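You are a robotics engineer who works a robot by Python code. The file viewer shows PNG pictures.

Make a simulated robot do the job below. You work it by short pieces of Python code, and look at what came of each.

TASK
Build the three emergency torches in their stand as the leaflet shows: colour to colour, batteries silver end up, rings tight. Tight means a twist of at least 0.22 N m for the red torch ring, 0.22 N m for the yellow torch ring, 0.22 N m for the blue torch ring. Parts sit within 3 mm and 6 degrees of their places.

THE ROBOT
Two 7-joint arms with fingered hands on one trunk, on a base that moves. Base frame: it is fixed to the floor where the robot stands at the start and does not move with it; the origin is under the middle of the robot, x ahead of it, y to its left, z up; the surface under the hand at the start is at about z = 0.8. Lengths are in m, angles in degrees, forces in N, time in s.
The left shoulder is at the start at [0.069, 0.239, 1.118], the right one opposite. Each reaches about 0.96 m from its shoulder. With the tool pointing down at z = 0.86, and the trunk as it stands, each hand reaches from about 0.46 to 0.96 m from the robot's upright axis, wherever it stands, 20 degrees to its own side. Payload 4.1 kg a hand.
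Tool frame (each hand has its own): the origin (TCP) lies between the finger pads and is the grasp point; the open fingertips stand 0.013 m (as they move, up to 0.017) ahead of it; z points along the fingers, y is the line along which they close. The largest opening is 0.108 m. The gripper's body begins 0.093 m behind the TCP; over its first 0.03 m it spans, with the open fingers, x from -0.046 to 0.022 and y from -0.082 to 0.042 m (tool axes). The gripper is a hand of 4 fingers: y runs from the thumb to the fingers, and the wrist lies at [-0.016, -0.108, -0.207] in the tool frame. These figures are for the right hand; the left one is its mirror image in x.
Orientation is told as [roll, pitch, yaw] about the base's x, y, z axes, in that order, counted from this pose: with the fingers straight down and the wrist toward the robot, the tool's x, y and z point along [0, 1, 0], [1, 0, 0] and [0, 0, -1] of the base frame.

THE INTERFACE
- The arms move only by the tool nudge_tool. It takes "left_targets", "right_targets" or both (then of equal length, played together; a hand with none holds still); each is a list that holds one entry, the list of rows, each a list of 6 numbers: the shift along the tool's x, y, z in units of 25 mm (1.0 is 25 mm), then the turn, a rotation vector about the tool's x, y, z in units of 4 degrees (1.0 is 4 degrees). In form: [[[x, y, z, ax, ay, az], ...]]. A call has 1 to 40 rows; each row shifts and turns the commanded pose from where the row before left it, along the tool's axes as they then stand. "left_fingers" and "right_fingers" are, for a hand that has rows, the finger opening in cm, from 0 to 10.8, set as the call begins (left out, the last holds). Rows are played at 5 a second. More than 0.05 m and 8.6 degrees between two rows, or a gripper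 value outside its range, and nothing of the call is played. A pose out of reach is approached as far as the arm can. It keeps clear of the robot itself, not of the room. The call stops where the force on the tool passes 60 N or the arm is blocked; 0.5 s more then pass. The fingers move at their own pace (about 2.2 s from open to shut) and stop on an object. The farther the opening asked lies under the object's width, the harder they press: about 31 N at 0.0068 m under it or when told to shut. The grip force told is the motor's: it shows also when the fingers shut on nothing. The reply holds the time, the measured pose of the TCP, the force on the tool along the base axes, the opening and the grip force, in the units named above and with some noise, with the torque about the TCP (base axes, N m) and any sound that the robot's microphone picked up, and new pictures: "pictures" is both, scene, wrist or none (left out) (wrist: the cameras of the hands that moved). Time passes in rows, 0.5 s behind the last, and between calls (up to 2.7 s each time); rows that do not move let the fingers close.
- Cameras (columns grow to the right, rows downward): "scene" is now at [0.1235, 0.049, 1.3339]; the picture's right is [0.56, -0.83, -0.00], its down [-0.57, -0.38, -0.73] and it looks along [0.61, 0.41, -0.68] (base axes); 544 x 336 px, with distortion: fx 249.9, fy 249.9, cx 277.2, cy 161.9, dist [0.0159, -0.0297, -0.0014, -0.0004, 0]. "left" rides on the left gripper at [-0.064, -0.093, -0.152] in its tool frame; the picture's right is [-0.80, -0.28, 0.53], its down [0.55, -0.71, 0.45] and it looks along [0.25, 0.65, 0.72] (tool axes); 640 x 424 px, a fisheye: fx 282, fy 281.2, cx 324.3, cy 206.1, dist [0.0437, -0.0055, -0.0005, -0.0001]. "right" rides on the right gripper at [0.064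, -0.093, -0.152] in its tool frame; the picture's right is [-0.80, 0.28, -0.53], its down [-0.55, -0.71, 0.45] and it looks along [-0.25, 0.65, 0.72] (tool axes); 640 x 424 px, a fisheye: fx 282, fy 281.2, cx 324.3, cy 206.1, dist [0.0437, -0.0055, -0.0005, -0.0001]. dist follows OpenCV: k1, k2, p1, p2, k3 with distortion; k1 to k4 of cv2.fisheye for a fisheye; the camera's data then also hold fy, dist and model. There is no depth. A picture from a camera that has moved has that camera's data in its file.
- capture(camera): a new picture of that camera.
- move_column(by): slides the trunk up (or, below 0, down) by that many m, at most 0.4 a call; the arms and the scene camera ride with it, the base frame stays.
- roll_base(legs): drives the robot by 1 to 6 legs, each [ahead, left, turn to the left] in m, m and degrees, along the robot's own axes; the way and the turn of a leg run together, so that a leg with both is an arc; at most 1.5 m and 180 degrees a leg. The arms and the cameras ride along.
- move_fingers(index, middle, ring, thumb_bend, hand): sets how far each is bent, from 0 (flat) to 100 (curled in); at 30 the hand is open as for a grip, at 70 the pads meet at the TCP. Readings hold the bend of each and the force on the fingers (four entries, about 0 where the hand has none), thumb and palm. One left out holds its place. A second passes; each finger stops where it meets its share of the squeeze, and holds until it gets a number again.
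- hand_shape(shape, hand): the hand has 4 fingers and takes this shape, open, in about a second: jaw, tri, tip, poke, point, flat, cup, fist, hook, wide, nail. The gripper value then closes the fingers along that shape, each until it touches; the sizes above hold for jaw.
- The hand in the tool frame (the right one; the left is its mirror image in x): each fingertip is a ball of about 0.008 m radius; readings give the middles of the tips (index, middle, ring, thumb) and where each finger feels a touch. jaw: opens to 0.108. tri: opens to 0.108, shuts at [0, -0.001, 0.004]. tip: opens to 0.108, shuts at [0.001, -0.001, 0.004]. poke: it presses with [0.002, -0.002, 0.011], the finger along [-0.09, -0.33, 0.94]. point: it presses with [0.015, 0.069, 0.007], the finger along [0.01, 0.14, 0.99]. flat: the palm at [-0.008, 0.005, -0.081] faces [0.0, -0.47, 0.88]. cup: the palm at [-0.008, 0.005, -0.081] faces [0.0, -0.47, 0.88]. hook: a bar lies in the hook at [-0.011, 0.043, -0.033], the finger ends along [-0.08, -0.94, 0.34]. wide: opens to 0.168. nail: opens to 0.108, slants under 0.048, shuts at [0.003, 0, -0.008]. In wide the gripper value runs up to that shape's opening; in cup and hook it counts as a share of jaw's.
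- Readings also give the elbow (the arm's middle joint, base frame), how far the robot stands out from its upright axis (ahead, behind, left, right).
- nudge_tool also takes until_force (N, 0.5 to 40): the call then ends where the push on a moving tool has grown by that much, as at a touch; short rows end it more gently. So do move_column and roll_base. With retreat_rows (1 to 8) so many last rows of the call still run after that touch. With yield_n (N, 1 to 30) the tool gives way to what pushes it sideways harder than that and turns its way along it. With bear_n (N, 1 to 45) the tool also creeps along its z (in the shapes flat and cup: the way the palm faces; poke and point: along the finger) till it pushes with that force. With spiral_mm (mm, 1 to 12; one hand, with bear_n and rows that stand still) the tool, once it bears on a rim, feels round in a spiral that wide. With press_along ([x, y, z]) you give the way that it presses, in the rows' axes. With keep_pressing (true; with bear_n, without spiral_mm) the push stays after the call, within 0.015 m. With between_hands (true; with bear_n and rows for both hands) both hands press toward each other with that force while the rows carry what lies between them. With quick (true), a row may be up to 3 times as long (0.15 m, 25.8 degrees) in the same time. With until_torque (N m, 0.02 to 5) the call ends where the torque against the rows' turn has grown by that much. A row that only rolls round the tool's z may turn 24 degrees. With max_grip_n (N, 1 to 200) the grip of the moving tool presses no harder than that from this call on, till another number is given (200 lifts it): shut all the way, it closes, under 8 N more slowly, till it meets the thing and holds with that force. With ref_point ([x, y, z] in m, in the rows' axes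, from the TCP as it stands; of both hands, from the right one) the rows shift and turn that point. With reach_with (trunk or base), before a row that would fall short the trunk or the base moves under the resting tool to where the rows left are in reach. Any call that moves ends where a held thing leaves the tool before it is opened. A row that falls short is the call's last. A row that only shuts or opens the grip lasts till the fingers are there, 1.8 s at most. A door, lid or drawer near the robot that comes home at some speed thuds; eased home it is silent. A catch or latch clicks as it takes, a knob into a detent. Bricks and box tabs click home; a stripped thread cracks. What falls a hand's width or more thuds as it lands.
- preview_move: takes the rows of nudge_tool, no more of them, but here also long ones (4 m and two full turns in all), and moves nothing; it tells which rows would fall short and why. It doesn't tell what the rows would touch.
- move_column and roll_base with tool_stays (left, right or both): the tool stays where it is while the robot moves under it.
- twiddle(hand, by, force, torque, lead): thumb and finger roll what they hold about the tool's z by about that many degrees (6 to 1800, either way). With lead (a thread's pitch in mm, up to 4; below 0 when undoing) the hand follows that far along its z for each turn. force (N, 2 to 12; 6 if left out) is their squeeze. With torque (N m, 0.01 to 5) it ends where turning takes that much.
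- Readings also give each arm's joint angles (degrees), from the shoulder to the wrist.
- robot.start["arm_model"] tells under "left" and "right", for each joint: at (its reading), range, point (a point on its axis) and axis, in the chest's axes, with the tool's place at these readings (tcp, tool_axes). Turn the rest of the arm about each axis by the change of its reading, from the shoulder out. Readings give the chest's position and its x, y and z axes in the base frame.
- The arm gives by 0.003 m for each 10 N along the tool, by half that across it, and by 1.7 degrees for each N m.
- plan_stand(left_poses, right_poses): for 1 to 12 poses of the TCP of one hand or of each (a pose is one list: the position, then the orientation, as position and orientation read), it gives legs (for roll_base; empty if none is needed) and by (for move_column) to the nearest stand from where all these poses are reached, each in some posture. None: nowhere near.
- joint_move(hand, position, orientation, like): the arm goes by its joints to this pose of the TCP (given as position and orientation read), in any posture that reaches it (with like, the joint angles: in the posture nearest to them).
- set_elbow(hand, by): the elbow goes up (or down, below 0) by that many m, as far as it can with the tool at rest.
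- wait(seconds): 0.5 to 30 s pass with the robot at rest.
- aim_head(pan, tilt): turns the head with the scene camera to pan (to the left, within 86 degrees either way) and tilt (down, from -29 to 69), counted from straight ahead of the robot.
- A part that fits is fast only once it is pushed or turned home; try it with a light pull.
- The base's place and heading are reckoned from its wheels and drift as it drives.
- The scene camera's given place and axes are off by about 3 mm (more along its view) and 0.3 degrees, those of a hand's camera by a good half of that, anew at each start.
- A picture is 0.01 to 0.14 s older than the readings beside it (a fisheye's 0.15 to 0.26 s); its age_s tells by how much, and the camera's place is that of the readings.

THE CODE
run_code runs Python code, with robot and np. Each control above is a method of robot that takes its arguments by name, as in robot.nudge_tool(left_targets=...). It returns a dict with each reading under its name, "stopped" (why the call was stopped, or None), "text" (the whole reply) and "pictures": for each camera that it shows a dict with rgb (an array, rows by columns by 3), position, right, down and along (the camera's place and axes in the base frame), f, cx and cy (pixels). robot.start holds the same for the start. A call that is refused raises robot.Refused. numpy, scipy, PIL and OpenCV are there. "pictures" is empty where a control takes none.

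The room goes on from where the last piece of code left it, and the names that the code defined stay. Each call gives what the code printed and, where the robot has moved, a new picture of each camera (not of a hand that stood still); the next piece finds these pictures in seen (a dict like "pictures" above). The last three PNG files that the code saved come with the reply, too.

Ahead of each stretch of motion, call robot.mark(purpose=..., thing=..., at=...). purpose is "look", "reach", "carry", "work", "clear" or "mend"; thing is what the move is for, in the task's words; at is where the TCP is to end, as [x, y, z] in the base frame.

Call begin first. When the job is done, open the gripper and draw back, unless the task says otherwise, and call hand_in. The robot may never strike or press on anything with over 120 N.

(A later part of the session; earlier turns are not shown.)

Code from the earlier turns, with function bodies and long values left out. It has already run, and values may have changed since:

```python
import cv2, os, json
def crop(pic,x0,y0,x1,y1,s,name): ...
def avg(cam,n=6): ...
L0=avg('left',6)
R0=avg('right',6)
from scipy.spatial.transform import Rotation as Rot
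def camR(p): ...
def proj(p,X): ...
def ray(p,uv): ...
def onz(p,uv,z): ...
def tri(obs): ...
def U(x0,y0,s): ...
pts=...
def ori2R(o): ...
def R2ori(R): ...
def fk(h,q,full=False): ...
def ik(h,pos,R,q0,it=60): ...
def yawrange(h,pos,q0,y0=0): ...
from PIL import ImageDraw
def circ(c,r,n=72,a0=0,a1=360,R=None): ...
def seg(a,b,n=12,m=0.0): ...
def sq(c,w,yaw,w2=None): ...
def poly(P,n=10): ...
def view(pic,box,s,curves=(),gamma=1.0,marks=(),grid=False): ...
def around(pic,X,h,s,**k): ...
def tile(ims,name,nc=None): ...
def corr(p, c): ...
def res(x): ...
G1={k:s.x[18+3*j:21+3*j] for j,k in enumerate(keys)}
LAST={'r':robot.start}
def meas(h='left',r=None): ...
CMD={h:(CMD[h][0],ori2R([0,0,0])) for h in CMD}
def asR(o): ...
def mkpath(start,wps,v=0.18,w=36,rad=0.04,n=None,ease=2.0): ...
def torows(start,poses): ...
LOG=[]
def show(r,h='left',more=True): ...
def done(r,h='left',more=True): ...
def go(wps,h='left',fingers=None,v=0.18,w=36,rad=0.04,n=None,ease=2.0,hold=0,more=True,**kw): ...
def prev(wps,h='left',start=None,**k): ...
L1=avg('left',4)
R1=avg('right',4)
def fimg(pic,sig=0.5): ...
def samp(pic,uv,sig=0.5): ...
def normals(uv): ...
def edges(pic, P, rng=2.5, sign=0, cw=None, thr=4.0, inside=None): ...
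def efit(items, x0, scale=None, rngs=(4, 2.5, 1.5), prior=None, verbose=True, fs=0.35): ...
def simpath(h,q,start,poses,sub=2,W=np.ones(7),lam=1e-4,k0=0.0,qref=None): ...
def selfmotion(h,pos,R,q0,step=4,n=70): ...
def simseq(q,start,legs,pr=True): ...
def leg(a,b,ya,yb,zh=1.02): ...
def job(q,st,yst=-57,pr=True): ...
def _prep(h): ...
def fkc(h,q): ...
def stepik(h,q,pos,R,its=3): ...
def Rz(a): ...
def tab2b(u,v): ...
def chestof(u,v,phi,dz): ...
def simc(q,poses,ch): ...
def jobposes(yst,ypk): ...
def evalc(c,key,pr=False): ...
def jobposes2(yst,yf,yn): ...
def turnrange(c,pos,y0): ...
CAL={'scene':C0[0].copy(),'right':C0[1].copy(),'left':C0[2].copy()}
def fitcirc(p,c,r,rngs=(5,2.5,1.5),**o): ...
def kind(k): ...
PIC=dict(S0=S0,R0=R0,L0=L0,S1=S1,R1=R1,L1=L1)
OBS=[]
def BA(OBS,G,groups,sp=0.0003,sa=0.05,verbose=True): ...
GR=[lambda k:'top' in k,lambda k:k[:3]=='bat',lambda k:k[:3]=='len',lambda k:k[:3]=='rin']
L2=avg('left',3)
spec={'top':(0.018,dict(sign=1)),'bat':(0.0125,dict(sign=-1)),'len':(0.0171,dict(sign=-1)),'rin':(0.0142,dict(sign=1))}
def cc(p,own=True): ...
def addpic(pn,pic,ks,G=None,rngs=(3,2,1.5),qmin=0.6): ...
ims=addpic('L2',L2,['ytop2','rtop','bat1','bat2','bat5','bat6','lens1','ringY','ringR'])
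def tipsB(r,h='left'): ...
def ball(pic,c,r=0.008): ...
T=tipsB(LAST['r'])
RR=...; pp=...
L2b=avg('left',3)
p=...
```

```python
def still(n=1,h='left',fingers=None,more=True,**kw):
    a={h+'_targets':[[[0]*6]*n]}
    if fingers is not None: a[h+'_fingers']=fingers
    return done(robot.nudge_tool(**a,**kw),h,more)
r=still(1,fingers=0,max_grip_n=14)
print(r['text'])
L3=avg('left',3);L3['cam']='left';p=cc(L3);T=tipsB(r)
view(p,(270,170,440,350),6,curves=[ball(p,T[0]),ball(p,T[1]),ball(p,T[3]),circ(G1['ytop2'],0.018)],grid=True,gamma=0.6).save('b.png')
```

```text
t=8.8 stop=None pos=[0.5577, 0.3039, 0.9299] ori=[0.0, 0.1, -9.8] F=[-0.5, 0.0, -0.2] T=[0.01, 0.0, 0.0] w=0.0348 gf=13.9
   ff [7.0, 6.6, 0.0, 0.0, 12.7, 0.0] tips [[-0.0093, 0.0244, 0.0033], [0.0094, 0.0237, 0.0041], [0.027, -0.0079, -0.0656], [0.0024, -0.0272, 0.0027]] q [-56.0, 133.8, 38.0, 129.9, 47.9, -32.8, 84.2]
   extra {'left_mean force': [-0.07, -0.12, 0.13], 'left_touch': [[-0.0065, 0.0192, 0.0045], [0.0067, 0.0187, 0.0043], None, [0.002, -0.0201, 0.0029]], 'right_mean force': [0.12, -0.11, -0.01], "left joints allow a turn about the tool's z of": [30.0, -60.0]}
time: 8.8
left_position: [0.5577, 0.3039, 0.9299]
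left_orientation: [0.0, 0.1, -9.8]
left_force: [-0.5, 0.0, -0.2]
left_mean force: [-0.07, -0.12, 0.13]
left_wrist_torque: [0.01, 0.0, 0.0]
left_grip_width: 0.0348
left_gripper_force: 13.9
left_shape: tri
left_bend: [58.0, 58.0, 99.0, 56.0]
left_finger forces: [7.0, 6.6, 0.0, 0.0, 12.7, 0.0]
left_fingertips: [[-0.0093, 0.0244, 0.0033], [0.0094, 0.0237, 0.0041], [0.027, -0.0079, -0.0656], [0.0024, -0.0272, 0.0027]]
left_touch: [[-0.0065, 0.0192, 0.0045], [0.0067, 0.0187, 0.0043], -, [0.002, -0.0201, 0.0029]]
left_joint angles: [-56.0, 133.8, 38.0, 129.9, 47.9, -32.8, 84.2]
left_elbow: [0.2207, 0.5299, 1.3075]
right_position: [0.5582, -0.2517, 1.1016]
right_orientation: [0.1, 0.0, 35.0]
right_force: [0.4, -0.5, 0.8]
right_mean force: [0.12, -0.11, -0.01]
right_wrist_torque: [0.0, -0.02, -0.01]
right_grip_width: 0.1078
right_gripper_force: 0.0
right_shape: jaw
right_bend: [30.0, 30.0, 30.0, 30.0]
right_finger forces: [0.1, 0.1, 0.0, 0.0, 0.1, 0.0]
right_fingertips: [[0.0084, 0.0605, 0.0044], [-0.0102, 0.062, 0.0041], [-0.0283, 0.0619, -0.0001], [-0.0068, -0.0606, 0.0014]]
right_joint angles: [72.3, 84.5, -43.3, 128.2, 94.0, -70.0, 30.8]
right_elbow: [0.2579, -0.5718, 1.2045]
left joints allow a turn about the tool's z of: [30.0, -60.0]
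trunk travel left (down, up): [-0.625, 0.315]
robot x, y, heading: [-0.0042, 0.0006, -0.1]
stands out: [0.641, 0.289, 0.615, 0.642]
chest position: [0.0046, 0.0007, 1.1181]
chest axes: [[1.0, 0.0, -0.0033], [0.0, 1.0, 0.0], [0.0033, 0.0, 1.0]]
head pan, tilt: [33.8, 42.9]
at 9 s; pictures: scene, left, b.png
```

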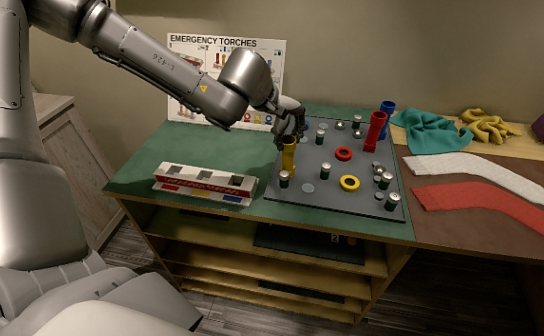

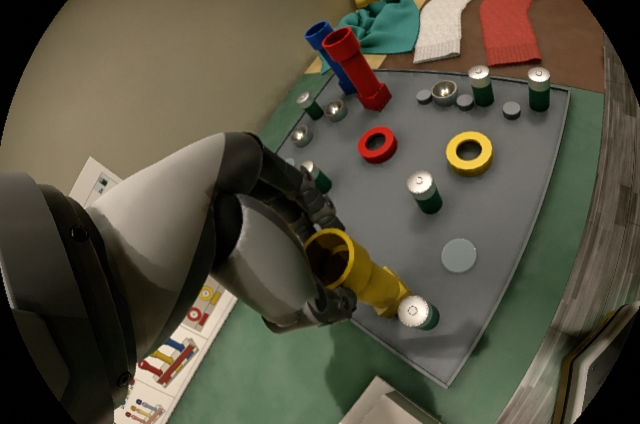

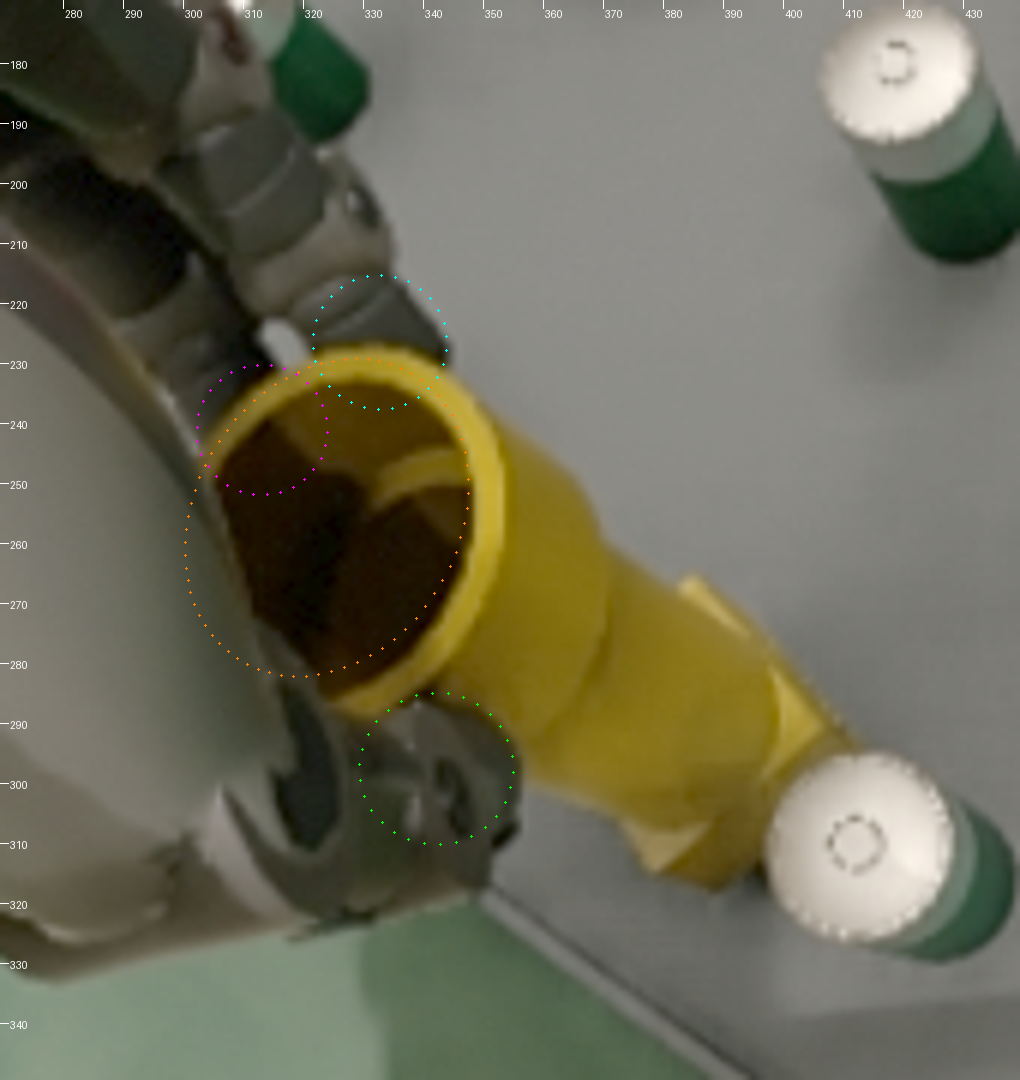

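```python
for k in ('sR','sY','sB'):
    X,e=tri([(cc(p),uv) for p,uv in pts[k]]);G1[k]=X;print(k,X,e)
OBS=[o for o in OBS if o[0]!='L2']
ims=addpic('L3',L3,['rtop','bat1','bat2','bat5','bat6','lens1','ringY','ringR'])
s=G1['sY']
robot.mark(purpose='carry',thing='yellow torch body',at=[s[0],s[1],0.935])
c=CMD['left'][0]
r=go([([c[0],c[1],1.0],-10),([s[0],s[1],1.0],-82),([s[0],s[1],0.978],-82)],rad=0.025,hold=1)
L4=avg('left',3);L4['cam']='left';p=cc(L4)
view(p,(280,200,520,400),5,curves=[poly(sq(G1[k],0.034,21.1)) for k in ('sR','sY','sB')],grid=True,gamma=0.8).save('b.png')
```

```text
sR [0.3705 0.5568 0.8444] [[0.2, -0.0], [-0.0, 0.3]]
sY [0.4025 0.4728 0.845 ] [[-0.0, 0.0], [0.0, -0.1]]
sB [0.4352 0.3891 0.8441] [[-0.1, 0.1], [-0.0, -0.3]]
t=13.0 stop=None pos=[0.402, 0.4725, 0.9781] ori=[0.0, 0.0, -81.8] F=[-0.3, -0.7, -0.7] T=[0.01, 0.03, 0.01] w=0.034 gf=14.5
   ff [7.5, 6.4, 0.1, 0.0, 13.3, 0.1] tips [[-0.0099, 0.0238, 0.0034], [0.0094, 0.0237, 0.0041], [0.0272, -0.0043, -0.0716], [0.0024, -0.0272, 0.0027]] q [-24.8, 95.5, 35.3, 114.7, 133.0, -79.1, -61.7]
   extra {'left_touch': [[-0.0066, 0.0186, 0.0036], [0.007, 0.0187, 0.0033], None, [0.0014, -0.0214, 0.0029]], "left joints allow a turn about the tool's z of": [130.0, -80.0]}
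   rows 16 err mm [-0.5  -0.33  0.1 ] deg [0.  0.  0.2]
at 13 s; pictures: scene, left, b.png
```

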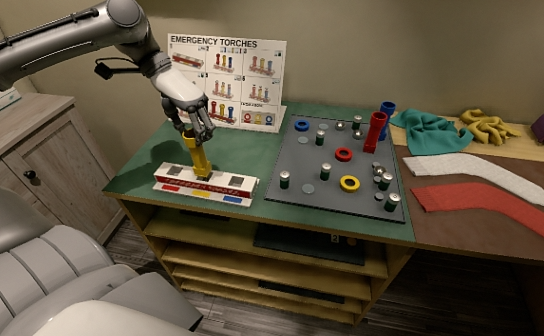

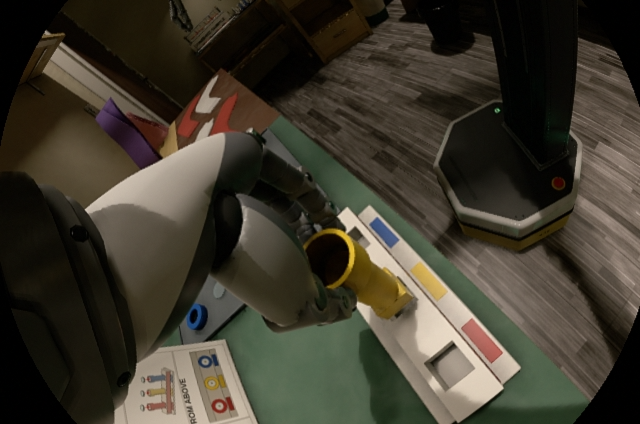

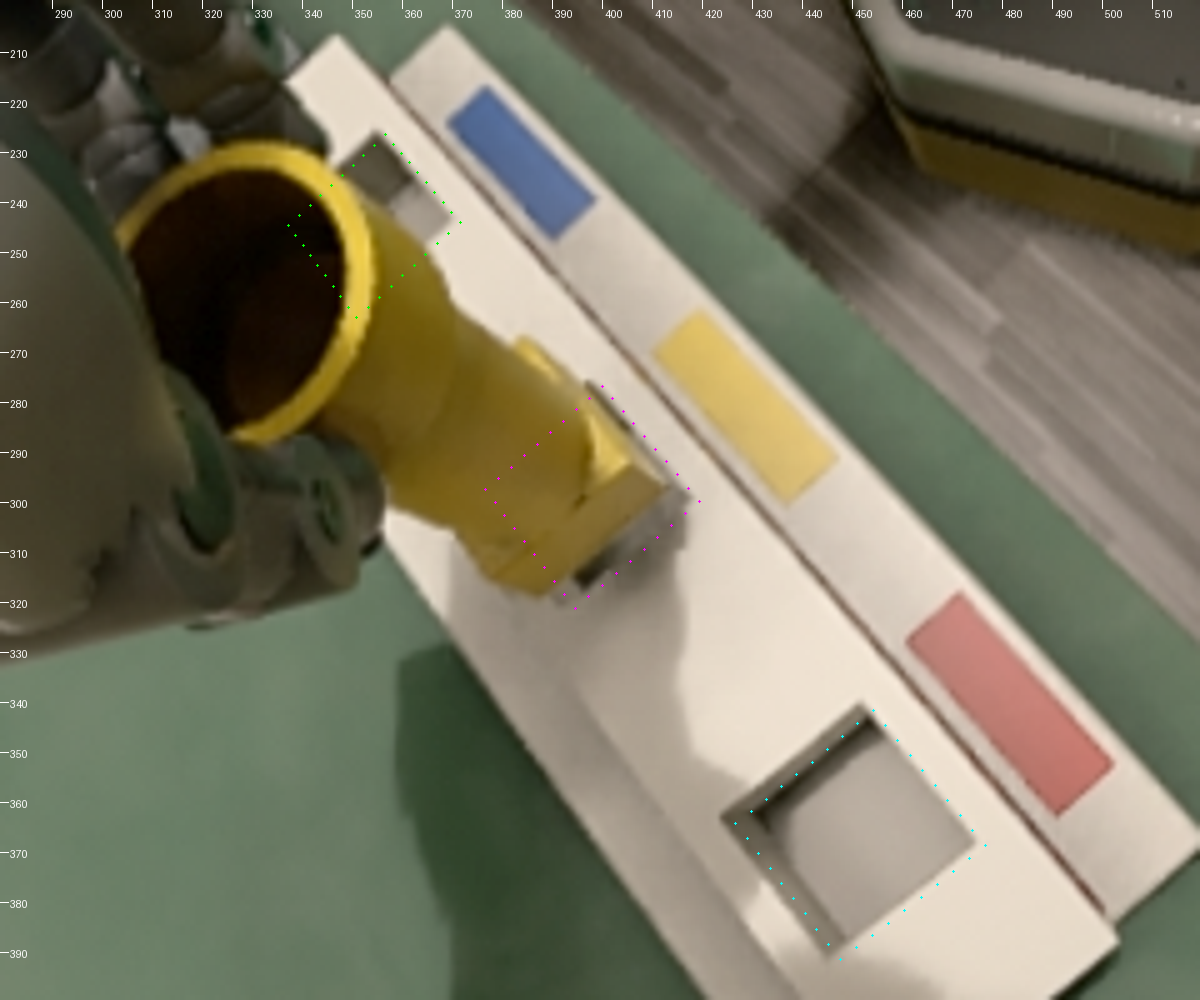

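```python
S2=avg('scene',8);S2['cam']='scene'
crop(S2,160,28,292,138,9,'a.png')
def fitquad(p,Q,rngs=(4,2.5,1.5),sides=(0,1,2,3),**o):
    z=Q[:,2].mean(); f=lambda x:np.c_[x.reshape(4,2),np.full(4,z)]
    it=[(p,(lambda x,i=i:seg(f(x)[i],f(x)[(i+1)%4],14,0.12)),dict(inside=lambda x:f(x).mean(0),**o)) for i in sides]
    x0=Q[:,:2].ravel(); x=efit(it,x0,rngs=rngs,verbose=False,prior=lambda x:(x-x0)/0.02)
    return f(x)
def tabq(k,z=0.8145):
    c=G1[k]+Rz(21.1)@np.array([-0.0385,0,0]);c[2]=z;return sq(c,0.014,21.1,0.045)
def uvq(x0,y0,s,L): return [(x0+u/s-0.5,y0+v/s-0.5) for u,v in L]
# tab corners read from the pictures
tb={'L4':{'tB':uvq(280,200,5,[(486,85),(596,200),(554,242),(447,121)]),'tY':uvq(280,200,5,[(700,309),(839,457),(789,505),(652,353)]),'tR':uvq(280,200,5,[(961,591),(1114,763),(1058,816),(905,641)])},
    'L0':{'tB':uvq(370,230,5.5,[(888,326),(784,473),(742,440),(846,297)]),'tY':uvq(370,230,5.5,[(689,594),(568,732),(529,697),(651,559)]),'tR':uvq(370,230,5.5,[(466,840),(339,964),(304,927),(429,803)])}}
PIC['L4']=L4;PIC['S2']=S2
ims=[]
for k in ('tB','tY','tR'):
    Q=np.array([tri([(cc(PIC[n]),tb[n][k][i]) for n in tb])[0] for i in range(4)]); print(k,Q.round(4).tolist())
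    for i in range(4): G1['%s%d'%(k,i)]=Q[i]
    for n in ('L0','L4'):
        p=cc(PIC[n]); Q0=onz(p,tb[n][k],Q[:,2].mean()); Qf=fitquad(p,Q0,rngs=(2,1.5))
        for i in range(4): OBS.append((n,'%s%d'%(k,i),proj(p,Qf[i])[0],0,1))
        ims.append(around(p,Qf.mean(0),36,4,curves=[poly(Qf,5)]))
for k in ('sR','sY','sB'):
    Q=sq(np.r_[G1[k][:2],0.8445],0.034,21.1)
    for i in range(4): G1['%s%d'%(k,i)]=Q[i]
    for n in ('L0','L4','S0'):
        if n=='L4' and k!='sR': continue
        p=cc(PIC[n]); Qf=fitquad(p,Q,rngs=(4,2,1.5) if n=='L4' else (1.5,1.5),sign=1)
        for i in range(4): OBS.append((n,'%s%d'%(k,i),proj(p,Qf[i])[0],0,1))
        ims.append(around(p,Qf.mean(0),36,4,curves=[poly(Qf,5)]))
tile(ims,'b.png',5)
GR+=[lambda k:k[0]=='t' and len(k)==3,lambda k:k[0]=='s' and len(k)==3]
BA(OBS,G1,GR)
```

```text
tB [[0.4017, 0.3514, 0.8205], [0.3838, 0.397, 0.822], [0.3978, 0.4021, 0.8206], [0.4148, 0.357, 0.8216]]
tY [[0.369, 0.4349, 0.8239], [0.3518, 0.4799, 0.8245], [0.3655, 0.4852, 0.8233], [0.383, 0.4395, 0.8223]]
tR [[0.3377, 0.5167, 0.8248], [0.3207, 0.5609, 0.8287], [0.3341, 0.5666, 0.8259], [0.3517, 0.5218, 0.8239]]
scene [ 1.3   1.88 -2.79] [ 0.104 -0.089 -0.087] sd [1.71 1.91 1.38] [0.131 0.128 0.101]
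right [3.23 2.77 0.64] [ 0.095 -0.193  0.097] sd [1.37 1.18 1.25] [0.084 0.128 0.089]
left [-0.96  0.21  0.24] [ 0.254 -0.01  -0.021] sd [0.98 0.98 1.11] [0.103 0.089 0.084]
   L0 rms 0.50 [0.14 0.05 0.07] [ 0.054 -0.004 -0.005]
   L1 rms 0.23 [-0.09  0.26 -0.04] [ 0.033  0.006 -0.007]
   L3 rms 0.33 [-0.18 -0.8  -0.01] [-0.063  0.032  0.034]
   L4 rms 0.41 [ 0.1   0.04 -0.01] [-0.014 -0.038 -0.019]
   R0 rms 0.25 [0.11 0.01 0.02] [ 0.006 -0.021 -0.011]
   R1 rms 0.39 [-0.06  0.03  0.  ] [0.    0.01  0.019]
   S0 rms 0.44 [-0.02 -0.   -0.04] [ 0.001  0.004 -0.003]
   S1 rms 0.48 [0.03 0.02 0.02] [ 0.002 -0.007  0.   ]
bat1 [0.5177 0.2875 0.8559] [0.6 0.6 1.6]
bat2 [0.6088 0.2083 0.8559] [0.6 0.6 1.6]
bat3 [0.7413 0.2913 0.8559] [0.8 0.8 1.6]
bat4 [0.8904 0.2225 0.8559] [1.1 0.8 1.6]
bat5 [0.664  0.0563 0.8559] [0.7 0.8 1.6]
bat6 [0.6019 0.0217 0.8559] [0.7 0.8 1.6]
btop [0.8773 0.1388 0.9388] [0.9 0.8 1.6]
lens1 [0.5434 0.2257 0.8129] [0.6 0.6 1.7]
lens2 [0.7251 0.3443 0.8129] [0.7 0.7 1.7]
lens3 [0.8348 0.3214 0.8129] [0.9 0.7 1.7]
ringB [0.7898 0.3856 0.8239] [0.8 0.7 1.6]
ringR [0.7244 0.199  0.8239] [0.7 0.6 1.6]
ringY [0.6173 0.1369 0.8239] [0.6 0.6 1.6]
rtop [0.8005 0.1435 0.9388] [0.8 0.7 1.6]
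sB0 [0.4449 0.4099 0.8434] [0.6 0.6 1.8]
sB1 [0.4117 0.3974 0.8434] [0.6 0.6 1.8]
sB2 [0.4244 0.364  0.8434] [0.6 0.7 1.8]
sB3 [0.4573 0.3768 0.8434] [0.6 0.6 1.8]
sR0 [0.3805 0.5775 0.8433] [0.5 0.6 1.8]
sR1 [0.3474 0.5651 0.8434] [0.6 0.6 1.8]
sR2 [0.3603 0.5316 0.8434] [0.5 0.6 1.8]
sR3 [0.3932 0.5445 0.8434] [0.6 0.6 1.8]
sY0 [0.4128 0.4939 0.8434] [0.6 0.6 1.8]
sY1 [0.3793 0.4811 0.8434] [0.6 0.6 1.8]
sY2 [0.3922 0.4478 0.8434] [0.6 0.6 1.8]
sY3 [0.4255 0.4609 0.8434] [0.6 0.6 1.8]
tB0 [0.4008 0.3475 0.8151] [0.6 0.8 1.9]
tB1 [0.3828 0.3941 0.8151] [0.6 0.7 1.9]
tB2 [0.3976 0.3997 0.8151] [0.6 0.7 1.9]
tB3 [0.4155 0.3531 0.8151] [0.6 0.7 1.9]
tR0 [0.3363 0.515  0.8151] [0.6 0.6 1.9]
tR1 [0.3184 0.5615 0.8151] [0.7 0.6 1.9]
tR2 [0.3333 0.5673 0.8151] [0.6 0.6 1.9]
tR3 [0.3513 0.5205 0.8151] [0.6 0.6 1.9]
tY0 [0.3684 0.4309 0.8151] [0.6 0.6 1.9]
tY1 [0.3503 0.4781 0.8151] [0.6 0.6 1.9]
tY2 [0.3654 0.4838 0.8151] [0.6 0.6 1.9]
tY3 [0.3834 0.4366 0.8151] [0.7 0.7 1.9]
ytop [0.6242 0.2775 0.9388] [0.6 0.6 1.6]
ytop2 [0.558  0.3012 0.9388] [0.6 0.6 1.6]
at 13 s; pictures: a.png, b.png
```

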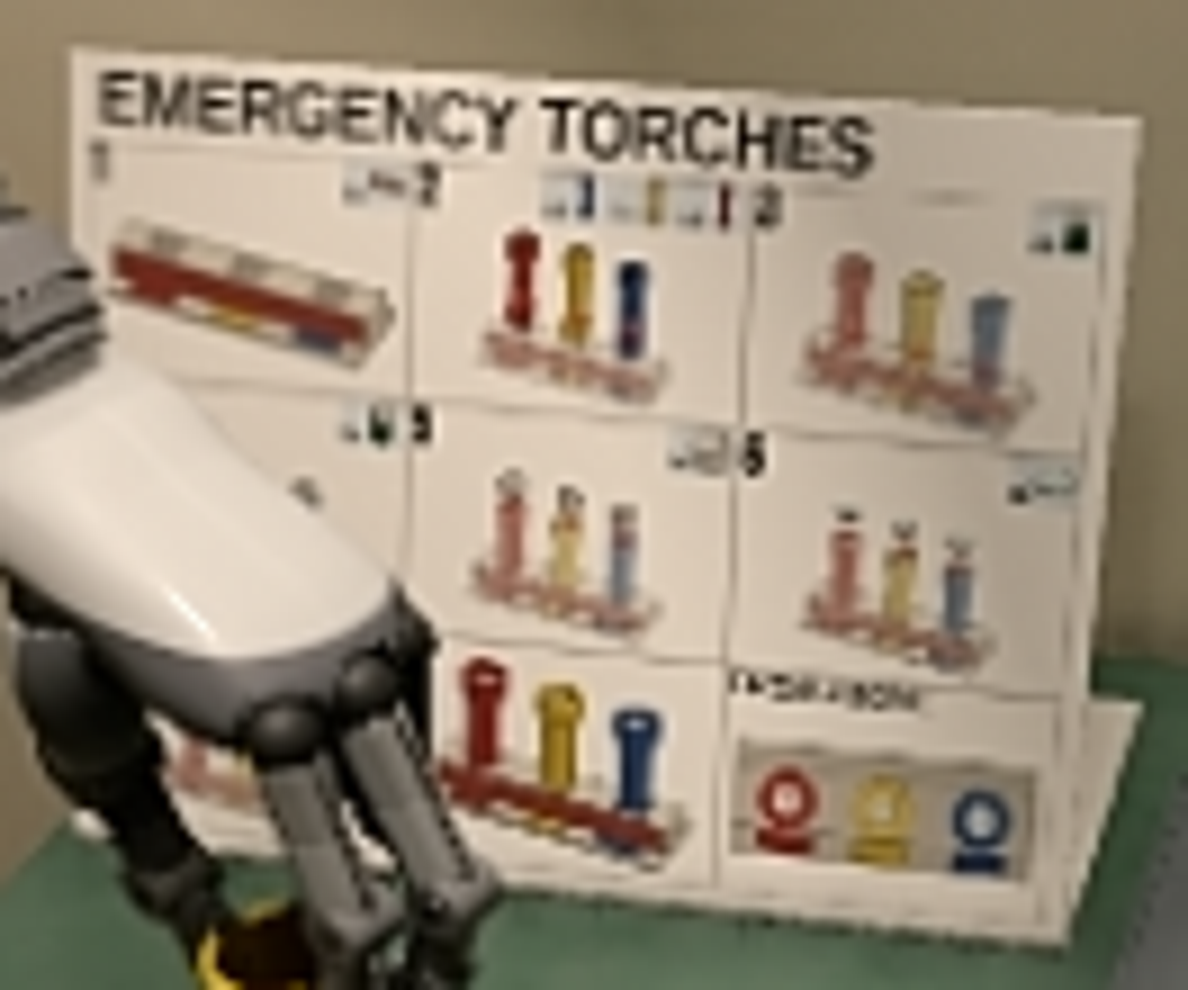

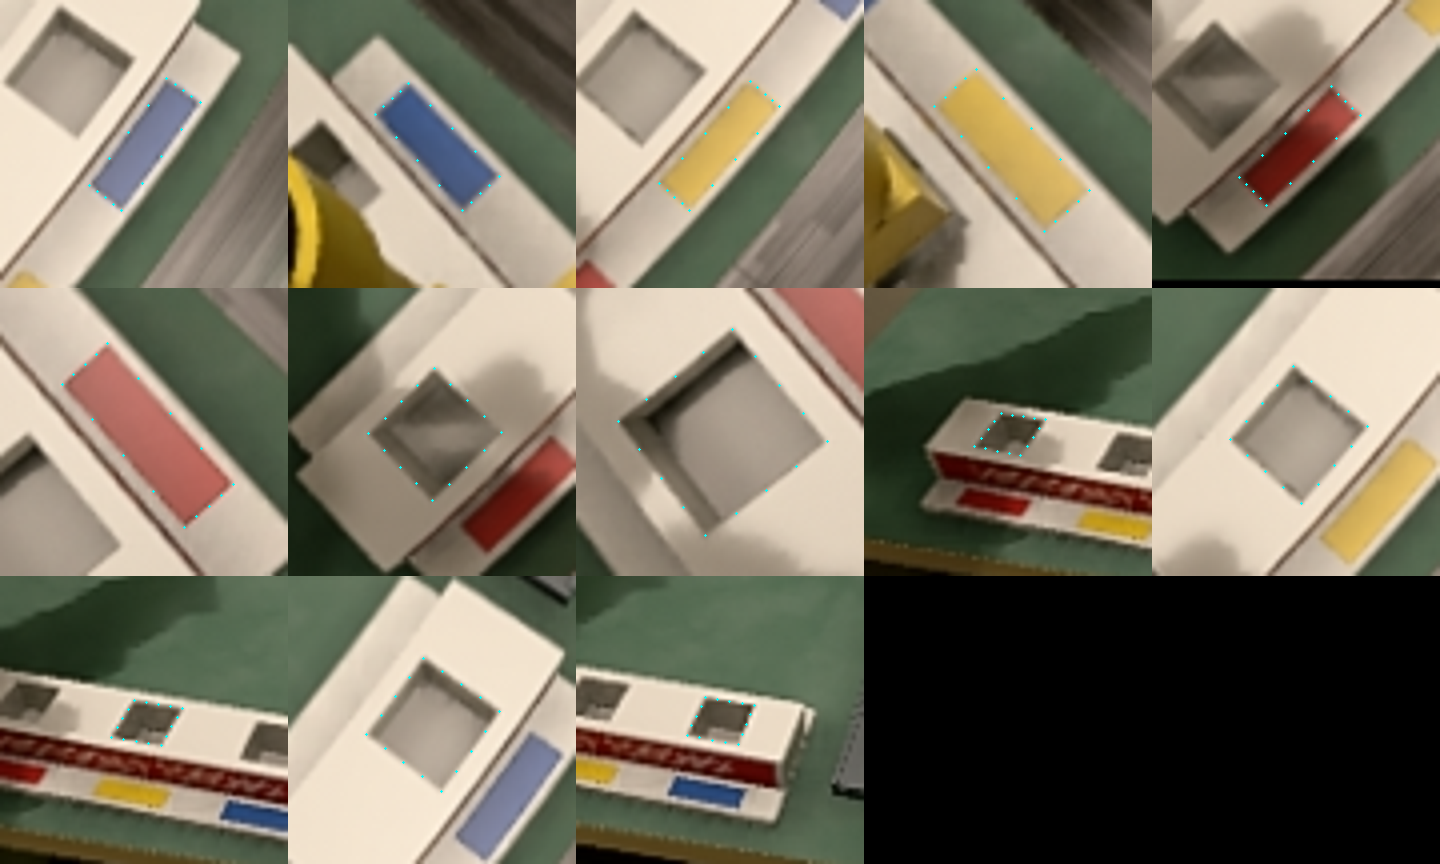

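```python
def rigid(x): return Rot.from_rotvec([x[3],x[4],0]).as_matrix()@Rz(np.degrees(x[5]))
def bpt(x,P): return np.array(P)@rigid(x).T+x[:3]
def sil(p,x,r,z0,z1,side,n=14):
    R=rigid(x);a=R[:,2];c=x[:3]+a*(z0+z1)/2;d=p['position']-c;d-=a*(d@a);D=np.linalg.norm(d);d/=D;t=np.cross(a,d)
    o=r*(d*r/D+side*t*np.sqrt(1-(r/D)**2)); return seg(x[:3]+a*z0+o,x[:3]+a*z1+o,n)
BD=dict(L=0.1275,ri=0.018,ro=0.0213,rb=0.0163,hh=0.027,fw=0.033,fh=0.022)
def bodycurves(p,x,D=BD):
    cs=[bpt(x,circ([0,0,0],D['ri'])),bpt(x,circ([0,0,0],D['ro'])),bpt(x,poly(sq([0,0,-D['L']],D['fw'],0))),bpt(x,poly(sq([0,0,-D['L']+D['fh']],D['fw'],0)))]
    cs+=[np.vstack([sil(p,x,D['rb'],-D['hh'],-D['L']+D['fh'],s_) for s_ in(-1,1)]+[sil(p,x,D['ro'],0,-D['hh'],s_,6) for s_ in (-1,1)])]
    return cs
xb=np.r_[G1['ytop2'],0,0,np.radians(3)]
a=view(cc(L1),(340,320,450,400),8,curves=bodycurves(cc(L1),xb),gamma=0.7,grid=True)
b=view(cc(L3),(330,240,440,330),8,curves=bodycurves(cc(L3),xb),gamma=0.7,grid=True)
pp,RR=meas(); x4=np.r_[pp+RR@np.array([0,-0.0003,-0.0086]),0,0,np.radians(21.1)]
c_=view(cc(L4),(330,240,440,330),8,curves=bodycurves(cc(L4),x4),gamma=0.9,grid=True)
d_=around(cc(S2),x4[:3]-[0,0,0.08],32,11,curves=bodycurves(cc(S2),x4),gamma=0.8,grid=True)
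tile([a,b,c_,d_],'a.png',2)
```

```text
at 13 s; pictures: a.png
```

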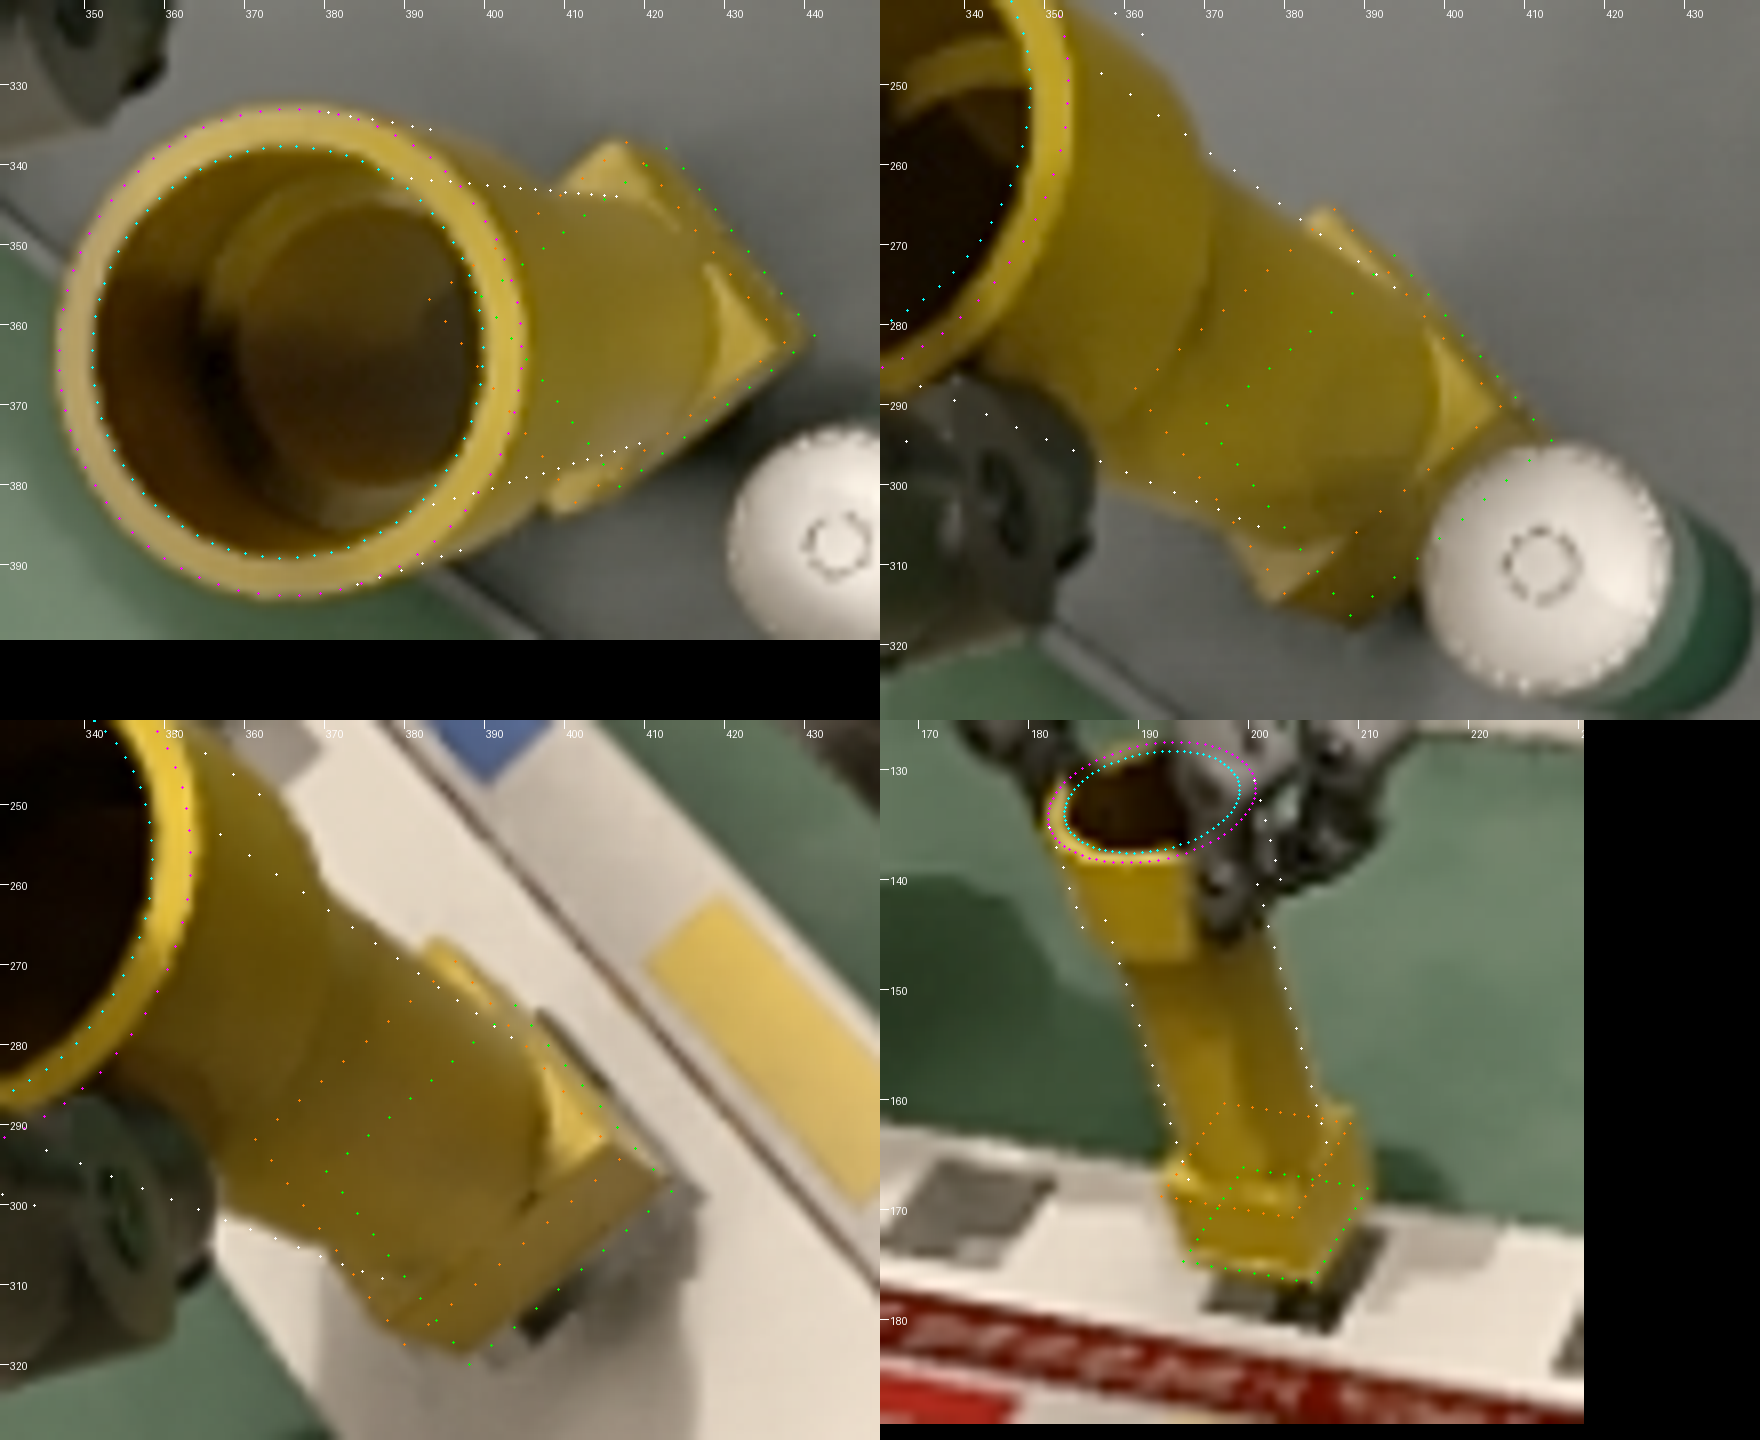

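```python
from matplotlib.path import Path as MPath
```

```text
Traceback (most recent call last):
  File "code24", line 2, in <module>
    from matplotlib.path import Path as MPath
ModuleNotFoundError: No module named 'matplotlib'
at 13 s; pictures: none, as the robot has not moved
```

```python
def inpoly(P):
    P=np.array(P,np.float32)
    return lambda uv:np.array([cv2.pointPolygonTest(P,(float(u),float(v)),False)<0 for u,v in uv])
def bodyin(Q,D,m=0.0004):
    r=np.hypot(Q[...,0],Q[...,1]);z=Q[...,2]
    return ((z<-m)&(z>-D['hh']+m)&(r<D['ro']-m)&(r>D['ri']+m))|((z<=-D['hh']+m)&(z>-D['L']+m)&(r<D['rb']-m))|((z<-D['L']+D['fh']-m)&(z>-D['L']+m)&(np.abs(Q[...,:2]).max(-1)<D['fw']/2-m))
def bvis(p,x,P,D):
    R=rigid(x);Q=(P-x[:3])@R;c=(p['position']-x[:3])@R;d=c-Q;d/=np.linalg.norm(d,axis=1)[:,None]
    t=np.arange(0.001,0.16,0.0007);return ~bodyin(Q[:,None]+d[:,None]*t[None,:,None],D).any(1)
def bodyitems(p,getx,getD,z0,mask=None,foot=True,zmin=None):
    x=getx(z0);D=getD(z0);its=[]
    def add(fn,**o):
        P=fn(z0);v=bvis(p,x,P,D)
        if zmin is not None: v&=P[:,2]>zmin
        if mask is not None: v&=mask(proj(p,P))
        if v.sum()>=3: its.append((p,fn,dict(mask=lambda uv,v=v:v,**o)))
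    add(lambda z:bpt(getx(z),circ([0,0,0],getD(z)['ri'],60)),sign=1,inside=lambda z:getx(z)[:3])
    add(lambda z:bpt(getx(z),circ([0,0,0],getD(z)['ro'],60)),sign=-1,inside=lambda z:getx(z)[:3],wt=0.5)
    for s_ in (-1,1):
        add(lambda z,s_=s_:sil(p,getx(z),getD(z)['rb'],-getD(z)['hh']-0.004,-getD(z)['L']+getD(z)['fh']+0.012,s_,24))
        add(lambda z,s_=s_:sil(p,getx(z),getD(z)['ro'],-0.008,-getD(z)['hh']+0.002,s_,8))
    if foot:
        c=(p['position']-x[:3])@rigid(x); C=lambda z,top:sq([0,0,-getD(z)['L']+(getD(z)['fh'] if top else 0)],getD(z)['fw'],0)
        Q=C(z0,0);nrm=[(Q[i]+Q[(i+1)%4])/2*[1,1,0] for i in range(4)];face=[(c-Q[i])@nrm[i]>0 for i in range(4)]
        for i in range(4):
            j=(i+1)%4
            if face[i]: add(lambda z,i=i,j=j:bpt(getx(z),seg(C(z,0)[i],C(z,0)[j],14,0.1)))
            add(lambda z,i=i,j=j:bpt(getx(z),seg(C(z,1)[i],C(z,1)[j],14,0.08)),wt=0.5 if face[i] else 1)
            if face[i]!=face[i-1]: add(lambda z,i=i:bpt(getx(z),seg(C(z,0)[i],C(z,1)[i],8,0.15)))
    return its
HM=inpoly([(0,0),(240,100),(320,170),(347,226),(330,224),(300,240),(316,280),(328,291),(345,284),(360,290),(360,320),(270,345),(0,424)])
HMo=inpoly([(0,0),(240,100),(320,170),(341,215),(325,224),(303,238),(316,280),(328,298),(345,299),(363,310),(360,335),(270,345),(0,424)])
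nD=['L','ri','ro','rb','fw','fh']
def gD(z): return dict(BD,**dict(zip(nD,z[:6])))
z0=np.r_[[BD[k] for k in nD],G1['ytop2'][:2],np.radians(3),G1['ytop'][:2],np.radians(68.3),G1['rtop'][:2],np.radians(15)]
gx=lambda i:(lambda z:np.r_[z[6+3*i:8+3*i],0.9388,0,0,z[8+3*i]])
its=bodyitems(cc(L1),gx(0),gD,z0)+bodyitems(cc(R1),gx(0),gD,z0)+bodyitems(cc(R0),gx(1),gD,z0)+bodyitems(cc(L0),gx(1),gD,z0)+bodyitems(cc(R0),gx(2),gD,z0)+bodyitems(cc(L1),gx(2),gD,z0)+bodyitems(cc(R1),gx(2),gD,z0)
z=efit(its,z0,rngs=(2,1.5)); print(dict(zip(nD,z[:6].round(4))),z[6:],np.degrees(z[8::3]))
BD.update(dict(zip(nD,z[:6])))
def fitbody(ps,x0,masks,zfix=0.0005,rngs=(3,2,1.5),**k):
    x=x0
    for rep in range(2):
        its=[]
        for p,m in zip(ps,masks): its+=bodyitems(p,lambda z:z,lambda z:BD,x,m,**k)
        x=efit(its,x,rngs=rngs if rep==0 else (1.5,),scale=[1e-3]*3+[1e-2]*3,prior=lambda z:[(z[2]-x0[2])/zfix*0.3],verbose=rep==1)
    return x
def rep(x):
    f=bpt(x,[0,0,-BD['L']]); pp,RR=meas(); print('top',x[:3],'foot',f,'tilt',np.degrees(x[3:5]).round(2),'yaw %.1f'%np.degrees(x[5]),'top in tool',RR.T@(x[:3]-pp)); return f
x4=fitbody([cc(L4)],x4,[HM]);f=rep(x4)
for k in ('sR','sY','sB'): G1[k]=np.mean([G1['%s%d'%(k,i)] for i in range(4)],0);print(k,G1[k])
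c_=view(cc(L4),(290,215,440,335),7,curves=bodycurves(cc(L4),x4)+[poly(np.array([G1['sY%d'%i] for i in range(4)]))],gamma=0.9,grid=True)
d_=around(cc(S2),x4[:3]-[0,0,0.08],32,11,curves=bodycurves(cc(S2),x4)+[poly(np.array([G1['sY%d'%i] for i in range(4)]))],gamma=0.8,grid=True)
tile([c_,d_],'a.png',2)
```

```text
fit n=1660 med=0.16 in=0.89
{'L': np.float64(0.1285), 'ri': np.float64(0.018), 'ro': np.float64(0.0215), 'rb': np.float64(0.0164), 'fw': np.float64(0.0335), 'fh': np.float64(0.0274)} [0.5579 0.3012 0.0865 0.6243 0.2774 1.1673 0.8005 0.1436 0.2785] [ 4.9562 66.8786 15.9549]
code23:6: RuntimeWarning: invalid value encountered in sqrt
  o=r*(d*r/D+side*t*np.sqrt(1-(r/D)**2)); return seg(x[:3]+a*z0+o,x[:3]+a*z1+o,n)
   fit n=168 med=0.20 in=0.93
top [0.4005 0.4724 0.9887] foot [0.4017 0.4718 0.8603] tilt [-0.3  -0.54] yaw 20.5 top in tool [-0.0015 -0.0002 -0.0106]
sR [0.3703 0.5547 0.8434]
sY [0.4024 0.4709 0.8434]
sB [0.4346 0.387  0.8434]
at 13 s; pictures: none, as the robot has not moved
```

```python
def fitbody(ps,x0,masks,rngs=(3,2,1.5),**k):
    x=np.delete(x0,2); gx_=lambda z:np.insert(z,2,x0[2])
    for rep_ in range(2):
        its=[]
        for p,m in zip(ps,masks): its+=bodyitems(p,gx_,lambda z:BD,x,m,**k)
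        x=efit(its,x,rngs=rngs if rep_==0 else (1.5,),scale=[1e-3]*2+[1e-2]*3,verbose=rep_==1)
    return gx_(x)
x4[2]=0.9781+0.0089
x4=fitbody([cc(L4)],x4,[HM]);f=rep(x4)
c_=view(cc(L4),(290,215,440,335),7,curves=bodycurves(cc(L4),x4)+[poly(np.array([G1['sY%d'%i] for i in range(4)]))],gamma=0.9,grid=True)
d_=around(cc(S2),x4[:3]-[0,0,0.08],32,11,curves=bodycurves(cc(S2),x4)+[poly(np.array([G1['sY%d'%i] for i in range(4)]))],gamma=0.8,grid=True)
tile([c_,d_],'b.png',2)
```

```text
fit n=171 med=0.25 in=0.88
top [0.4011 0.4714 0.987 ] foot [0.4022 0.4712 0.8585] tilt [-0.12 -0.49] yaw 19.8 top in tool [-0.001   0.0009 -0.0089]
at 13 s; pictures: none, as the robot has not moved
```

View /workdir/runs/start0/b.png

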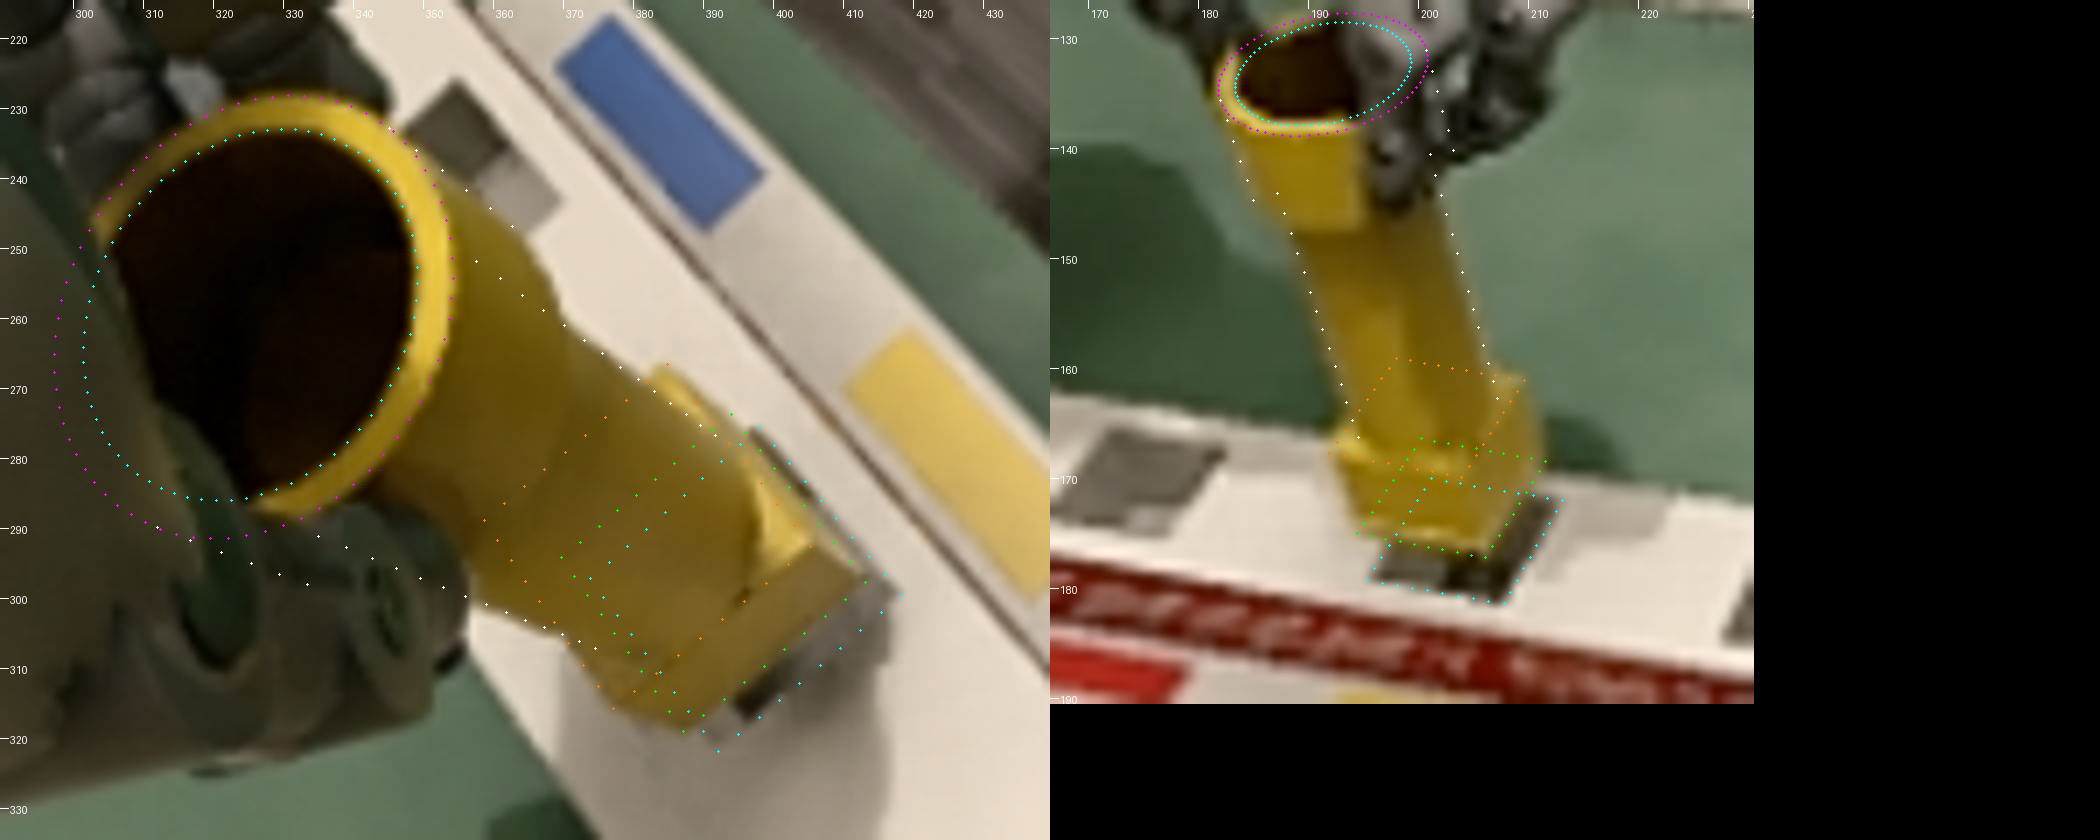

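```python
print(os.getcwd(), [(f_,os.path.getmtime(f_),os.path.getsize(f_)) for f_ in os.listdir('.')]); print(tile, c_.size,d_.size)
```

```text
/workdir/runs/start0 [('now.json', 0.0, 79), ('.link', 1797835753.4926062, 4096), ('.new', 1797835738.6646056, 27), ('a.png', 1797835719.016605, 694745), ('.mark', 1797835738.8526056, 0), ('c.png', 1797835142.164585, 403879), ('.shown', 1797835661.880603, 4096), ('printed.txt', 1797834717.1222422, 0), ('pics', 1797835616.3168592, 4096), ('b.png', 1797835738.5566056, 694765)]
<function tile at 0x7f9cc01d42c0> (1050, 840) (704, 704)
at 13 s; pictures: none, as the robot has not moved
```

```python
c=CMD['left'][0]
r=go([([c[0]+0.0002,c[1]-0.0003,0.966],-81),([c[0]+0.0002,c[1]-0.0003,0.930],-81)],rad=0.003,v=0.03,ease=1,until_force=4)
print(r['text'][:400])
```

```text
t=15.9 stop=stopped in row 10 (left hand): the force on the tool changed by as much as was asked; the commanded pose now lies on the row's line, as far along as the tool got pos=[0.4013, 0.4724, 0.9343] ori=[-0.2, 0.0, -80.8] F=[0.5, -0.6, 1.8] T=[0.05, -0.03, 0.0] w=0.0341 gf=13.8
   ff [7.8, 6.8, 0.1, 0.1, 13.7, 0.0] tips [[-0.0099, 0.0238, 0.0034], [0.0094, 0.0237, 0.0041], [0.0272, -0.0043, -0.0716], [0.0024, -0.0272, 0.0027]] q [-24.3, 94.8, 28.0, 116.0, 130.1, -73.6, -63.9]
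   extra {'left_touch': [[-0.0078, 0.0194, 0.0042], [0.0072, 0.0186, 0.0042], None, [0.0024, -0.0208, 0.0029]], "left joints allow a turn about the tool's z of": [140.0, -80.0], 'stopped in row 10 (left hand)': "the force on the tool changed by as much as was asked; the commanded pose now lies on the row's line, as far along as the tool got"}
   rows 10 err mm [-1.4  -0.13  4.3 ] deg [-0.03  0.2   0.2 ]
time: 15.9
left_position: [0.4013, 0.4724, 0.9343]
left_orientation: [-0.2, 0.0, -80.8]
left_force: [0.5, -0.6, 1.8]
left_wrist_torque: [0.05, -0.03, 0.0]
left_grip_width: 0.0341
left_gripper_force: 13.8
left_shape: tri
left_bend: [58.0, 58.0, 100.0, 56.0]
left_finger forces: [7.8, 6.8, 0.1, 0.1, 13.7, 0.0]
left_fingertips: [[-0.0099, 0.0238, 0.0034], [0.0094, 0.0237, 0.0041], [0.0272, -0.0043, -0
at 16 s; pictures: scene, left
```

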